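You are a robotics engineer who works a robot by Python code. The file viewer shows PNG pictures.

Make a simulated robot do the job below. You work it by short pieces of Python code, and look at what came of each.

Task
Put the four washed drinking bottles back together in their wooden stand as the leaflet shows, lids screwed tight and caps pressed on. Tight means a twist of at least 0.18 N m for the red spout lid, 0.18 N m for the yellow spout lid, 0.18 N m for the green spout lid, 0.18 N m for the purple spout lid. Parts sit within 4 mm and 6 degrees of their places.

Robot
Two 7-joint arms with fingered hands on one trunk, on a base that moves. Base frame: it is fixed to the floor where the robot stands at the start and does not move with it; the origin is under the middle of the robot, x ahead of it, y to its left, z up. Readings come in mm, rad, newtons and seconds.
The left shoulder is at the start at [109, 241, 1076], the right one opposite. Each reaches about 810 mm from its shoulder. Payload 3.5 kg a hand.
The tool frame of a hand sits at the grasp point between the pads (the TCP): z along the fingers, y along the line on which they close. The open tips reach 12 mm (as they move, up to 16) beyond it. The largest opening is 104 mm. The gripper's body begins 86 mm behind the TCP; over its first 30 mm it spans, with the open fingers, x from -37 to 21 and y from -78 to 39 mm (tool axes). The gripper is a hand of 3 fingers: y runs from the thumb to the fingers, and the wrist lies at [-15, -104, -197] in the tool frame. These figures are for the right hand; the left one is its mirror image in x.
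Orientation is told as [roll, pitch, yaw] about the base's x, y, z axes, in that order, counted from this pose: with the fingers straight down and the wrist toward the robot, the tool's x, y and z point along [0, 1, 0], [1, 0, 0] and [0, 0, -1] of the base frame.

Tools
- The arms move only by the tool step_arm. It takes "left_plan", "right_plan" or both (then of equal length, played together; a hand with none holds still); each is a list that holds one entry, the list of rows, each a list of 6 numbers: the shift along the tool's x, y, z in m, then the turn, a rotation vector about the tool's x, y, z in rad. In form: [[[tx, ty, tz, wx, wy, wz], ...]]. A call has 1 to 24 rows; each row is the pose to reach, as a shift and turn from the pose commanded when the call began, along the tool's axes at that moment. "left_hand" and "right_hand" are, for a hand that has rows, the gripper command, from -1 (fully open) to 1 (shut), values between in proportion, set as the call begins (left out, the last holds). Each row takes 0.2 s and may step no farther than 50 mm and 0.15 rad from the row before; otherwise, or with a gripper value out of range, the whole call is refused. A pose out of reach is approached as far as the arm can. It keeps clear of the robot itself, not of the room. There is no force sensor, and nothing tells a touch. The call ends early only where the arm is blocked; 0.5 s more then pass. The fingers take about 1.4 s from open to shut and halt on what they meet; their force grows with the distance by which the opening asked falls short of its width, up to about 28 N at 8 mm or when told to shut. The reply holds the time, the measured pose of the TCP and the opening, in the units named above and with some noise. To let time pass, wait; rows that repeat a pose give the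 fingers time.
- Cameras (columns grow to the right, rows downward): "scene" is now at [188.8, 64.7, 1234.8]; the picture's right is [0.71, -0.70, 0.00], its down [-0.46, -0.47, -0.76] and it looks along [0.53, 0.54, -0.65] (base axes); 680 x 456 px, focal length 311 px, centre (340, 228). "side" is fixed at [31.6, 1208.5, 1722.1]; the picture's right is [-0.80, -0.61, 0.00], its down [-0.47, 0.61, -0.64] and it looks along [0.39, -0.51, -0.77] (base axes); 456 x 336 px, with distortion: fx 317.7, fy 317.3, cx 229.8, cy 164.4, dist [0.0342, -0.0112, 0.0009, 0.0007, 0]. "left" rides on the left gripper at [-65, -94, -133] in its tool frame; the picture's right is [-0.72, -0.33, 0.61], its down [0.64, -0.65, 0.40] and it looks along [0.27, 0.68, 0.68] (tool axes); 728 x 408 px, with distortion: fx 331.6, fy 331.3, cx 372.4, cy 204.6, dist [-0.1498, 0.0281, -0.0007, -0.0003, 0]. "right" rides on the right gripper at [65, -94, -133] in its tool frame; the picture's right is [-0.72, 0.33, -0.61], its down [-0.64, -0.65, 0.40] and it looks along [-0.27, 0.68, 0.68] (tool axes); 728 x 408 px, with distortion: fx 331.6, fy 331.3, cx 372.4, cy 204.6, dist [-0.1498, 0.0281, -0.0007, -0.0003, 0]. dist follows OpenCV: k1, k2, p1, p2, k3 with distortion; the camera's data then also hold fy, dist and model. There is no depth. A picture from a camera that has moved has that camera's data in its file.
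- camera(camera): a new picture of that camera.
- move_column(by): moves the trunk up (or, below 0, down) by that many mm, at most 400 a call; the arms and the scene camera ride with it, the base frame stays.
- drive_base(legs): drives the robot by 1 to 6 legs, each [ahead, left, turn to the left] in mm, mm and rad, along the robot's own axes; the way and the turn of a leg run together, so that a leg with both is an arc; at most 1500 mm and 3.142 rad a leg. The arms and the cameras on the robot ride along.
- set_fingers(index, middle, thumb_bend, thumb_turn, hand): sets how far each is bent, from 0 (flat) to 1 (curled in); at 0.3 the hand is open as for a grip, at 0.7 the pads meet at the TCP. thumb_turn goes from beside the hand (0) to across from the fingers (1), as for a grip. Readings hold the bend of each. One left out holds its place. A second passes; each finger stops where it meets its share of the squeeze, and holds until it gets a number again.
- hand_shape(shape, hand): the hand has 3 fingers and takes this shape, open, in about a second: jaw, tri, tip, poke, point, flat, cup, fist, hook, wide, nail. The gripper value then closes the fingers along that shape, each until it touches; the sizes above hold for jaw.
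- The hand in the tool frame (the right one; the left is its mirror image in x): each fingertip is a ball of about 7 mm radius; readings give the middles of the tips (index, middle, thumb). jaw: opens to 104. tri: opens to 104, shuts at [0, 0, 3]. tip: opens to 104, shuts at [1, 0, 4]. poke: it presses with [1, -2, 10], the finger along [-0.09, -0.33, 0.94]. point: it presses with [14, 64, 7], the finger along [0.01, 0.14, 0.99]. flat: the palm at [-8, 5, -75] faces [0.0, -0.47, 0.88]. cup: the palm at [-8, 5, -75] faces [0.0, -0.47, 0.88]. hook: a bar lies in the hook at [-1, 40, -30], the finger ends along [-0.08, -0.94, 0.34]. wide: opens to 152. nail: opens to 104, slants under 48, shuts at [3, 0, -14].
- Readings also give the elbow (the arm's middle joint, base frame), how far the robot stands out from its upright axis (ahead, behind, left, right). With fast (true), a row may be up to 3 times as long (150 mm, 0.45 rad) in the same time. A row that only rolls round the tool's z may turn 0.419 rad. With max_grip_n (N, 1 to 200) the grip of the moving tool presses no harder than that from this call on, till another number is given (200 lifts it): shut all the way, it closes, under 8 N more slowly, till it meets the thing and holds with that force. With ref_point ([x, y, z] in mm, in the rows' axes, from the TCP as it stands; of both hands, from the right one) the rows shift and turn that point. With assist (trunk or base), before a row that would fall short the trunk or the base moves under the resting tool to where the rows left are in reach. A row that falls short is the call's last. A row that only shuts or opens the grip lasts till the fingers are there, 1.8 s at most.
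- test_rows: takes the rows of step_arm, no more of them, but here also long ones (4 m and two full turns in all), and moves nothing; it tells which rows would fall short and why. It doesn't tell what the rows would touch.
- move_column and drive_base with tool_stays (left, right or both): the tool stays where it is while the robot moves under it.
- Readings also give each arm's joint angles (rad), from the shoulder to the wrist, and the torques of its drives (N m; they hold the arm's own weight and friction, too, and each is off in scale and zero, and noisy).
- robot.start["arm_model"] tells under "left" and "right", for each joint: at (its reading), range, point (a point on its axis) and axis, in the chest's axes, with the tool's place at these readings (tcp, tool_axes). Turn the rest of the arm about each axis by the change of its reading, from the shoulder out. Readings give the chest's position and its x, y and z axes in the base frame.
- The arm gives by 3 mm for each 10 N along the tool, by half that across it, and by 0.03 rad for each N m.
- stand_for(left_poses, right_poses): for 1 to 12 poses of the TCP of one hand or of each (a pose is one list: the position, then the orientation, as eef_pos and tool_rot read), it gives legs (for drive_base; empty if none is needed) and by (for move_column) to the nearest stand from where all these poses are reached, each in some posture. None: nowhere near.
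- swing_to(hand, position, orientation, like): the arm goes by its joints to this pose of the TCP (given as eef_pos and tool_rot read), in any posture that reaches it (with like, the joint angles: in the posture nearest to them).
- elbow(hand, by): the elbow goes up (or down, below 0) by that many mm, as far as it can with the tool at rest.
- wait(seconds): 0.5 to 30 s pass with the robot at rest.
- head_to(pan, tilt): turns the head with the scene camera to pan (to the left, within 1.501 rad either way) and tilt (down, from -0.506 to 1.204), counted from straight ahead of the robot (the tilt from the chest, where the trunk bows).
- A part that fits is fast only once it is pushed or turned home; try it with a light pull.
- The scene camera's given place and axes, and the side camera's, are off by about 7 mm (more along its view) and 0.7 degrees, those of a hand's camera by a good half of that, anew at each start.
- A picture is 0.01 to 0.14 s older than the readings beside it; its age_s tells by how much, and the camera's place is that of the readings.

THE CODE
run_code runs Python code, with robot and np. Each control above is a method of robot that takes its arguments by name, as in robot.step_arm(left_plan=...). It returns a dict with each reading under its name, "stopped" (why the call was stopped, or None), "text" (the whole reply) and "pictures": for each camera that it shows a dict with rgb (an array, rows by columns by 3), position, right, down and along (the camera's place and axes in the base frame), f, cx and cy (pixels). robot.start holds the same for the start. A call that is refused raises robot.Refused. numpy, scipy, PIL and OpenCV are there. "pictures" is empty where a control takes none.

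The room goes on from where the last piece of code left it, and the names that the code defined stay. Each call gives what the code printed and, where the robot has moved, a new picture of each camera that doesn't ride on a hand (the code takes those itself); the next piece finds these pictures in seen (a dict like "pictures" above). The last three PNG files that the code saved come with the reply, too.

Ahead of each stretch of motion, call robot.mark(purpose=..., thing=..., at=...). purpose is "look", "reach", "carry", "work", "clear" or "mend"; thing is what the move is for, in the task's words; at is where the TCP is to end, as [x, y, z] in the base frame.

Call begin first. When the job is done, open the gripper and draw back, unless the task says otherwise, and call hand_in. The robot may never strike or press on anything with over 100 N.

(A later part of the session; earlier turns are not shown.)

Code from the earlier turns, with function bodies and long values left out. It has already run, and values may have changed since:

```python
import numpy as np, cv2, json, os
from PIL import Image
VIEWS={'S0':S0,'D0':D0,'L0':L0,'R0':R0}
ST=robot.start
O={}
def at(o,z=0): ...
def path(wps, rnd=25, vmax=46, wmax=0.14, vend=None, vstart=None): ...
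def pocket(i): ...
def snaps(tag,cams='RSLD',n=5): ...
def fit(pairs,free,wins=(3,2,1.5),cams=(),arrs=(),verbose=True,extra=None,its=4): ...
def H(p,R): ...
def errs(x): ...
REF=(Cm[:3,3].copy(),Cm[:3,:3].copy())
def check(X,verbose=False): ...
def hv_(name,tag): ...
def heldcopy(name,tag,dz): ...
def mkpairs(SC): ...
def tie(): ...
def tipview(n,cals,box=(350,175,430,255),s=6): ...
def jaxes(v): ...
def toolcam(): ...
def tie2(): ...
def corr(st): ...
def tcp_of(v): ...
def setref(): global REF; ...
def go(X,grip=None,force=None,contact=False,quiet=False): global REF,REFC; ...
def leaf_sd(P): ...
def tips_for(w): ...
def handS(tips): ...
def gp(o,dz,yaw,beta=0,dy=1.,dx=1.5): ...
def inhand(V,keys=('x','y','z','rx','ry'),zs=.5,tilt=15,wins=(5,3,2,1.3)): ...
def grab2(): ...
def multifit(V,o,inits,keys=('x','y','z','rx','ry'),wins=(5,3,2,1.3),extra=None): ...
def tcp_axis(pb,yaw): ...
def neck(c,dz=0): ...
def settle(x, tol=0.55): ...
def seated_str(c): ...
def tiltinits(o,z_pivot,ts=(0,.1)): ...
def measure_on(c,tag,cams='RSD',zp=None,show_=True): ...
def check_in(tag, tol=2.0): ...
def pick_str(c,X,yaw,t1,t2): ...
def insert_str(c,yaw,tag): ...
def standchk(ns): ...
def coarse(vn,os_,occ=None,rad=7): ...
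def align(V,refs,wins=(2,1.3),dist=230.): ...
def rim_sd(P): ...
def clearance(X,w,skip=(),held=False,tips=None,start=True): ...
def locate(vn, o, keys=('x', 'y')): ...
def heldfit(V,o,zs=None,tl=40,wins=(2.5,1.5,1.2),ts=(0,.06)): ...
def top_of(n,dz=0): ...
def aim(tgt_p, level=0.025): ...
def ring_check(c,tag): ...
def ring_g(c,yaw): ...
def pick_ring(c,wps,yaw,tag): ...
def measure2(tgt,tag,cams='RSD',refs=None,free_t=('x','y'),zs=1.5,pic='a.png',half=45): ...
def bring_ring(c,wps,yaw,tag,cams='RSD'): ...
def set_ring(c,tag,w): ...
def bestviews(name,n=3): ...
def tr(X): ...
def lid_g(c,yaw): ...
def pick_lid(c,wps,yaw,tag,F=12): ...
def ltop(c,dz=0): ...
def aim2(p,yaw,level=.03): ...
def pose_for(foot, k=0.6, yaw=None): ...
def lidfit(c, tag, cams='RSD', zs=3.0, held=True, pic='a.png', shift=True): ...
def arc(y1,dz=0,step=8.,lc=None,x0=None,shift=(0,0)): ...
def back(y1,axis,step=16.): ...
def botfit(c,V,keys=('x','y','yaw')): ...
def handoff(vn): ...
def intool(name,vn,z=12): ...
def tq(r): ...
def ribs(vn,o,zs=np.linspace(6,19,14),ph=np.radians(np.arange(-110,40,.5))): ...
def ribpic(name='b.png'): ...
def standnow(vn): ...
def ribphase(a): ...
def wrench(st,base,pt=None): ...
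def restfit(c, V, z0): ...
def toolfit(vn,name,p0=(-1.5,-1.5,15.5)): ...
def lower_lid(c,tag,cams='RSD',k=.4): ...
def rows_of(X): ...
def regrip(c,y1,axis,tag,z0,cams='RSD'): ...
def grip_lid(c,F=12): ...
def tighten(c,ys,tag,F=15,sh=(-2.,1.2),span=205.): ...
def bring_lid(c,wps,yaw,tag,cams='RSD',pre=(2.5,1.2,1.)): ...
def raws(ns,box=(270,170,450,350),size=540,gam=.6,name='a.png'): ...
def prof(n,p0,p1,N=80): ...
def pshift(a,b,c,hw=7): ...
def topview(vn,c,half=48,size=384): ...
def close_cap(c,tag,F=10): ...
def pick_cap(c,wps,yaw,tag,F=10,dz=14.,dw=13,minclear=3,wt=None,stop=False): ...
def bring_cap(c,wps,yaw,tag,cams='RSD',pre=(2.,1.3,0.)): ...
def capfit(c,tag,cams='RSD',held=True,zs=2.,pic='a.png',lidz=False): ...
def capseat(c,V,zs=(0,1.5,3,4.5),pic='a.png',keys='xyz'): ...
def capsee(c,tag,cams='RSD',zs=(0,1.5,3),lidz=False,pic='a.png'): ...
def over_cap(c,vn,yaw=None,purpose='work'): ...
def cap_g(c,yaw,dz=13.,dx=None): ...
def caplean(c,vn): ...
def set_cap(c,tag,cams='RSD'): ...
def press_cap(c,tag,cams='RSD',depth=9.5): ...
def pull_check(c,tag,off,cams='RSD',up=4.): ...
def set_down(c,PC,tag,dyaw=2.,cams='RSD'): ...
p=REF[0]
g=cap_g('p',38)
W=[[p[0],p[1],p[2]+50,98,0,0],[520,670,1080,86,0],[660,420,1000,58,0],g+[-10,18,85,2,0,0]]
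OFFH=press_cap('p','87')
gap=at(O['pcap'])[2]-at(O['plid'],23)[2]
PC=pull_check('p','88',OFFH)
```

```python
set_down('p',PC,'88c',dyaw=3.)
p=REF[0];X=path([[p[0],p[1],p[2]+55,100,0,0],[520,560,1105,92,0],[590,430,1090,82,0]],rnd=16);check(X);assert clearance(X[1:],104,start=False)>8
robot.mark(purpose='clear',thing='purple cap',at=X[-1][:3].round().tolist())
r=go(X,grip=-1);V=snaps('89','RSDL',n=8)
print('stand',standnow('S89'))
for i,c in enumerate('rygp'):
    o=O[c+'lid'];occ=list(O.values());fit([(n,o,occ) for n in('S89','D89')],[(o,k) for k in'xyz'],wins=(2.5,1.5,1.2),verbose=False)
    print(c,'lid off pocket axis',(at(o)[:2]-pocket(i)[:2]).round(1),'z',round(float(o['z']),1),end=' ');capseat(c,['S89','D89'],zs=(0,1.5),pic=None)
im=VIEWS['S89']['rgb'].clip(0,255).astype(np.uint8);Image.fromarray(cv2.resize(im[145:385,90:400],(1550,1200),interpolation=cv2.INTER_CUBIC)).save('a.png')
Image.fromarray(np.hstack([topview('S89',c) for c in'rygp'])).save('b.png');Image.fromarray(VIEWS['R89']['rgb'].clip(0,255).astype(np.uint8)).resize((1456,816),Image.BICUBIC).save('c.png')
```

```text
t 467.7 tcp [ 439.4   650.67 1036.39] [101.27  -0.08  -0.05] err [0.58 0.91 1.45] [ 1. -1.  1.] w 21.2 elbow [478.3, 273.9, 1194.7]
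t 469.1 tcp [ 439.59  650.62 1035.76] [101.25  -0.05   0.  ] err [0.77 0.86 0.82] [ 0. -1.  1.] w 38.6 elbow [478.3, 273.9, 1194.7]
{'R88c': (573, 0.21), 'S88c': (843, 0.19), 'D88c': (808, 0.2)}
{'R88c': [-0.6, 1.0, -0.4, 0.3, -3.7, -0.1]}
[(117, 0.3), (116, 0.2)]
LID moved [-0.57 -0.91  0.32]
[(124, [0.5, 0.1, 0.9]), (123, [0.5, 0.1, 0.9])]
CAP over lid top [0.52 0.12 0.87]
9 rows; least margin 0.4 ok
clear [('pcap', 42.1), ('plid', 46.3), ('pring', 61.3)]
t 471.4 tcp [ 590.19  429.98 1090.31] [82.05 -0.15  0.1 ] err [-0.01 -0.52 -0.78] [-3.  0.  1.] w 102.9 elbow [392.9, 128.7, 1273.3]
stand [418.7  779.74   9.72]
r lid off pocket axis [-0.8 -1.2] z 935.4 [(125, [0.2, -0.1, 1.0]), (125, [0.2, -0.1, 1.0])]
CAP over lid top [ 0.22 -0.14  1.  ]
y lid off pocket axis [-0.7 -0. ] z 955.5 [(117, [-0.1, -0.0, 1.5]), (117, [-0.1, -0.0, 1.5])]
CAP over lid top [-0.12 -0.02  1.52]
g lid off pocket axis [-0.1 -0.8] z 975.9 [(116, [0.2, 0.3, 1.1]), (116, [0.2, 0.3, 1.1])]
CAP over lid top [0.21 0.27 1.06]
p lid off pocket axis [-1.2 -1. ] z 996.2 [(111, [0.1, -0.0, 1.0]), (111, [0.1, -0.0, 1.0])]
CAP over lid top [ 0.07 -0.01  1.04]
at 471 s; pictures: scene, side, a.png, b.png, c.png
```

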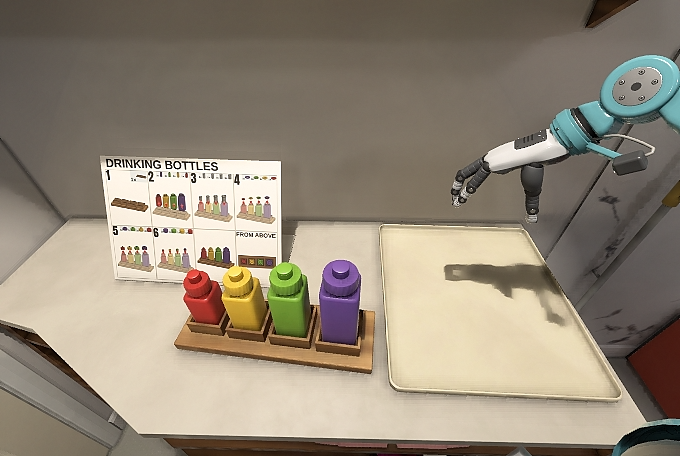

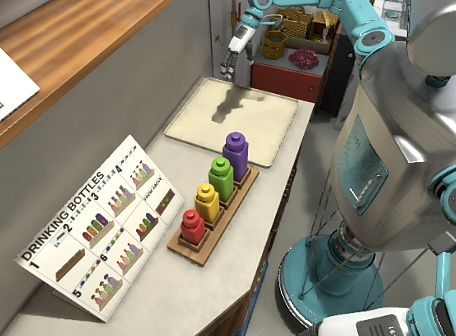

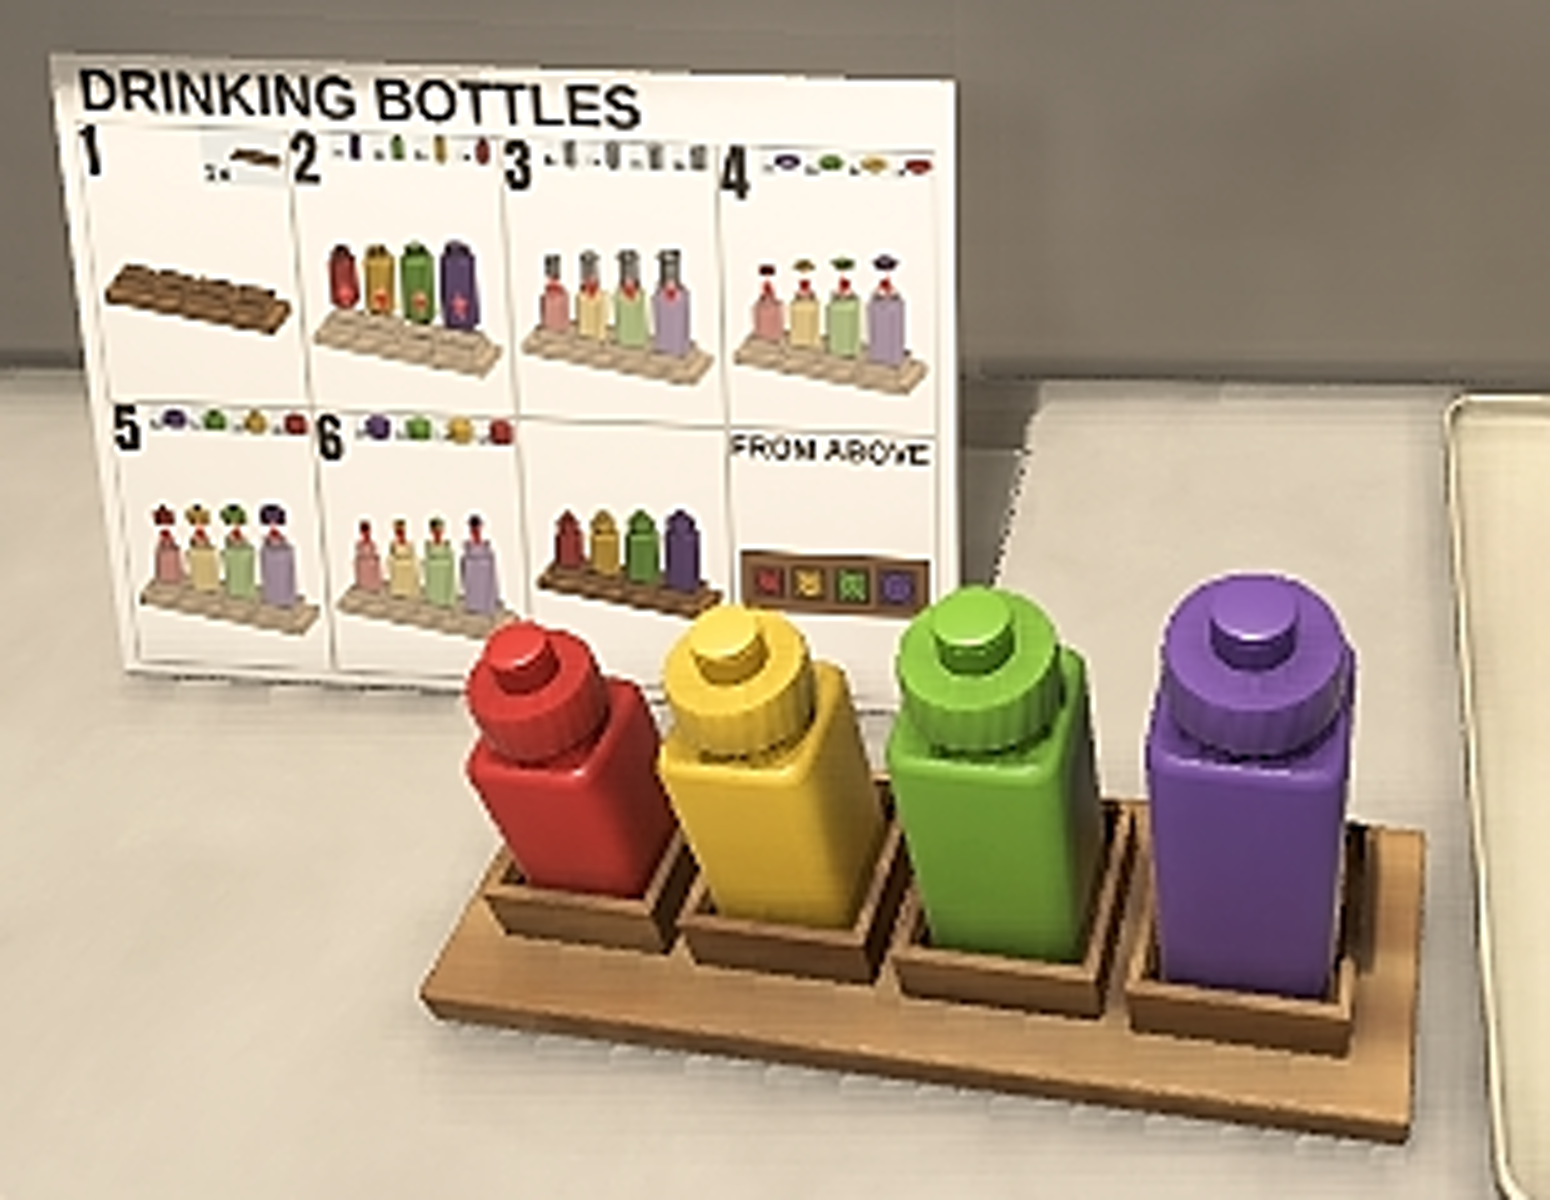

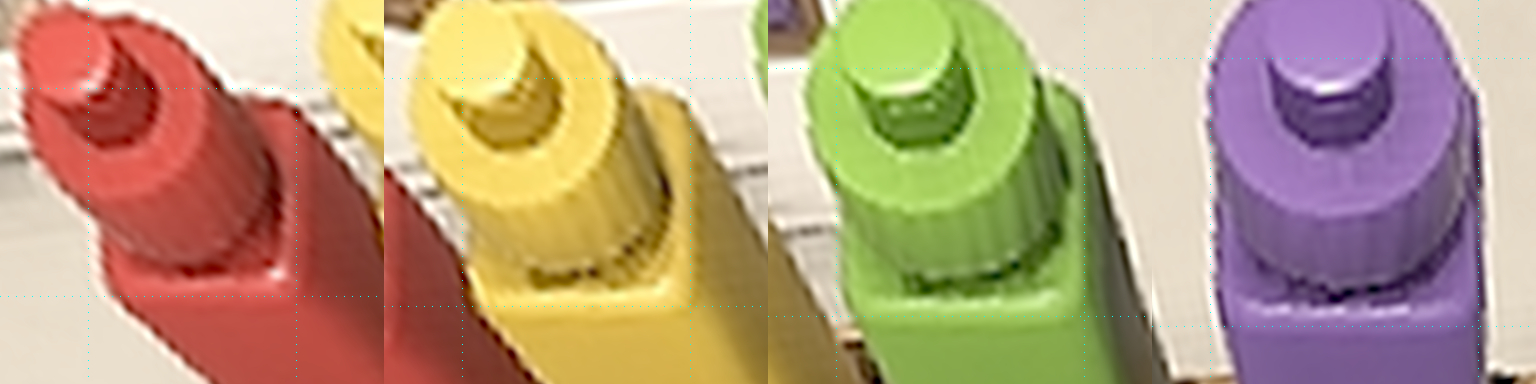

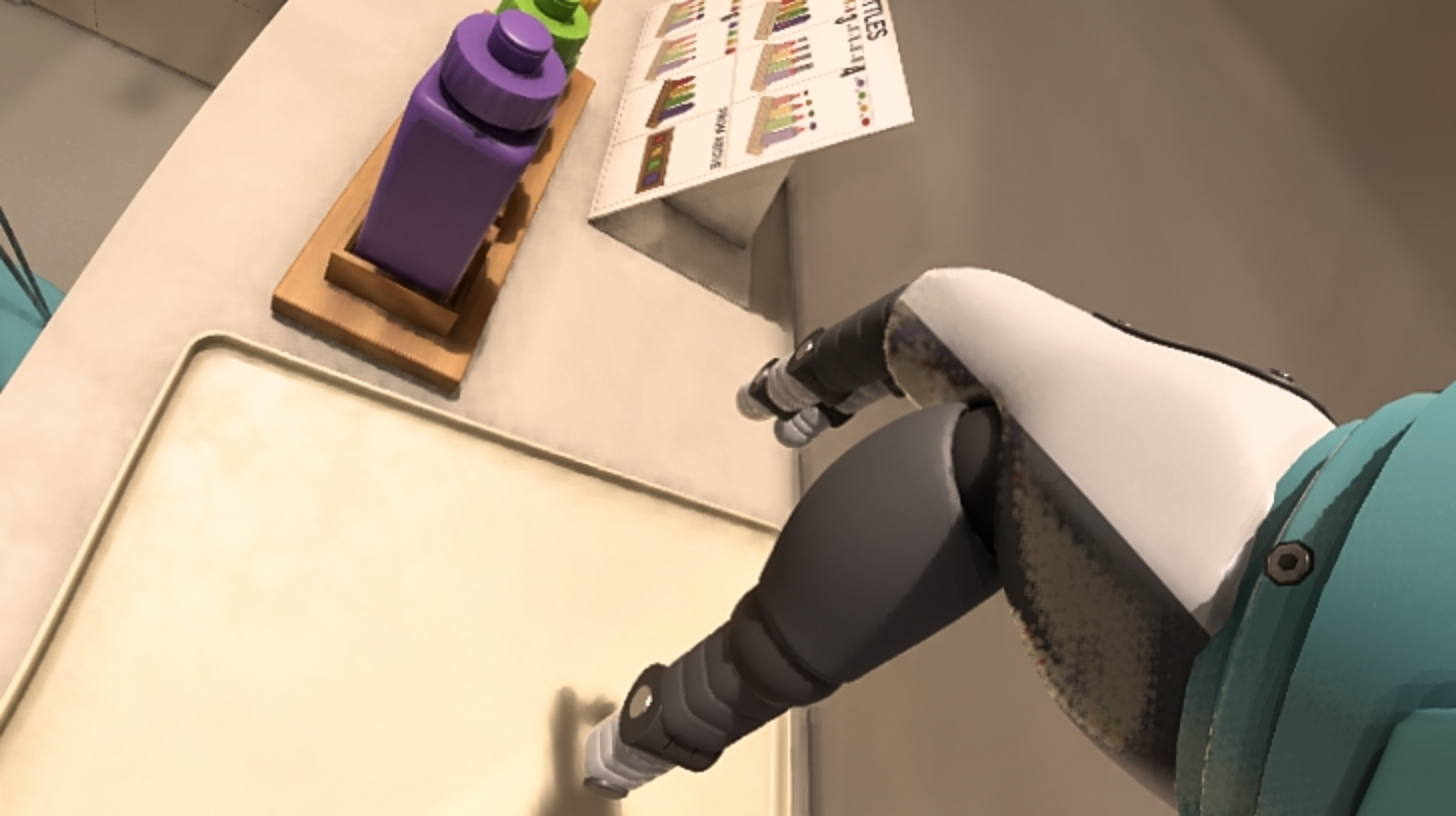

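```python
print({k:ST[k] for k in('left_grip_width','right_grip_width','left_eef_pos','right_eef_pos','t')})
```

```text
{'left_grip_width': 103.6, 'right_grip_width': 102.9, 'left_eef_pos': [-22.9, 1068.4, 1255.9], 'right_eef_pos': [589.9, 429.2, 1091.2], 't': 471.4}
at 471 s; pictures: none, as the robot has not moved
```

Request:
hand_in()

```text
Handed in.
```

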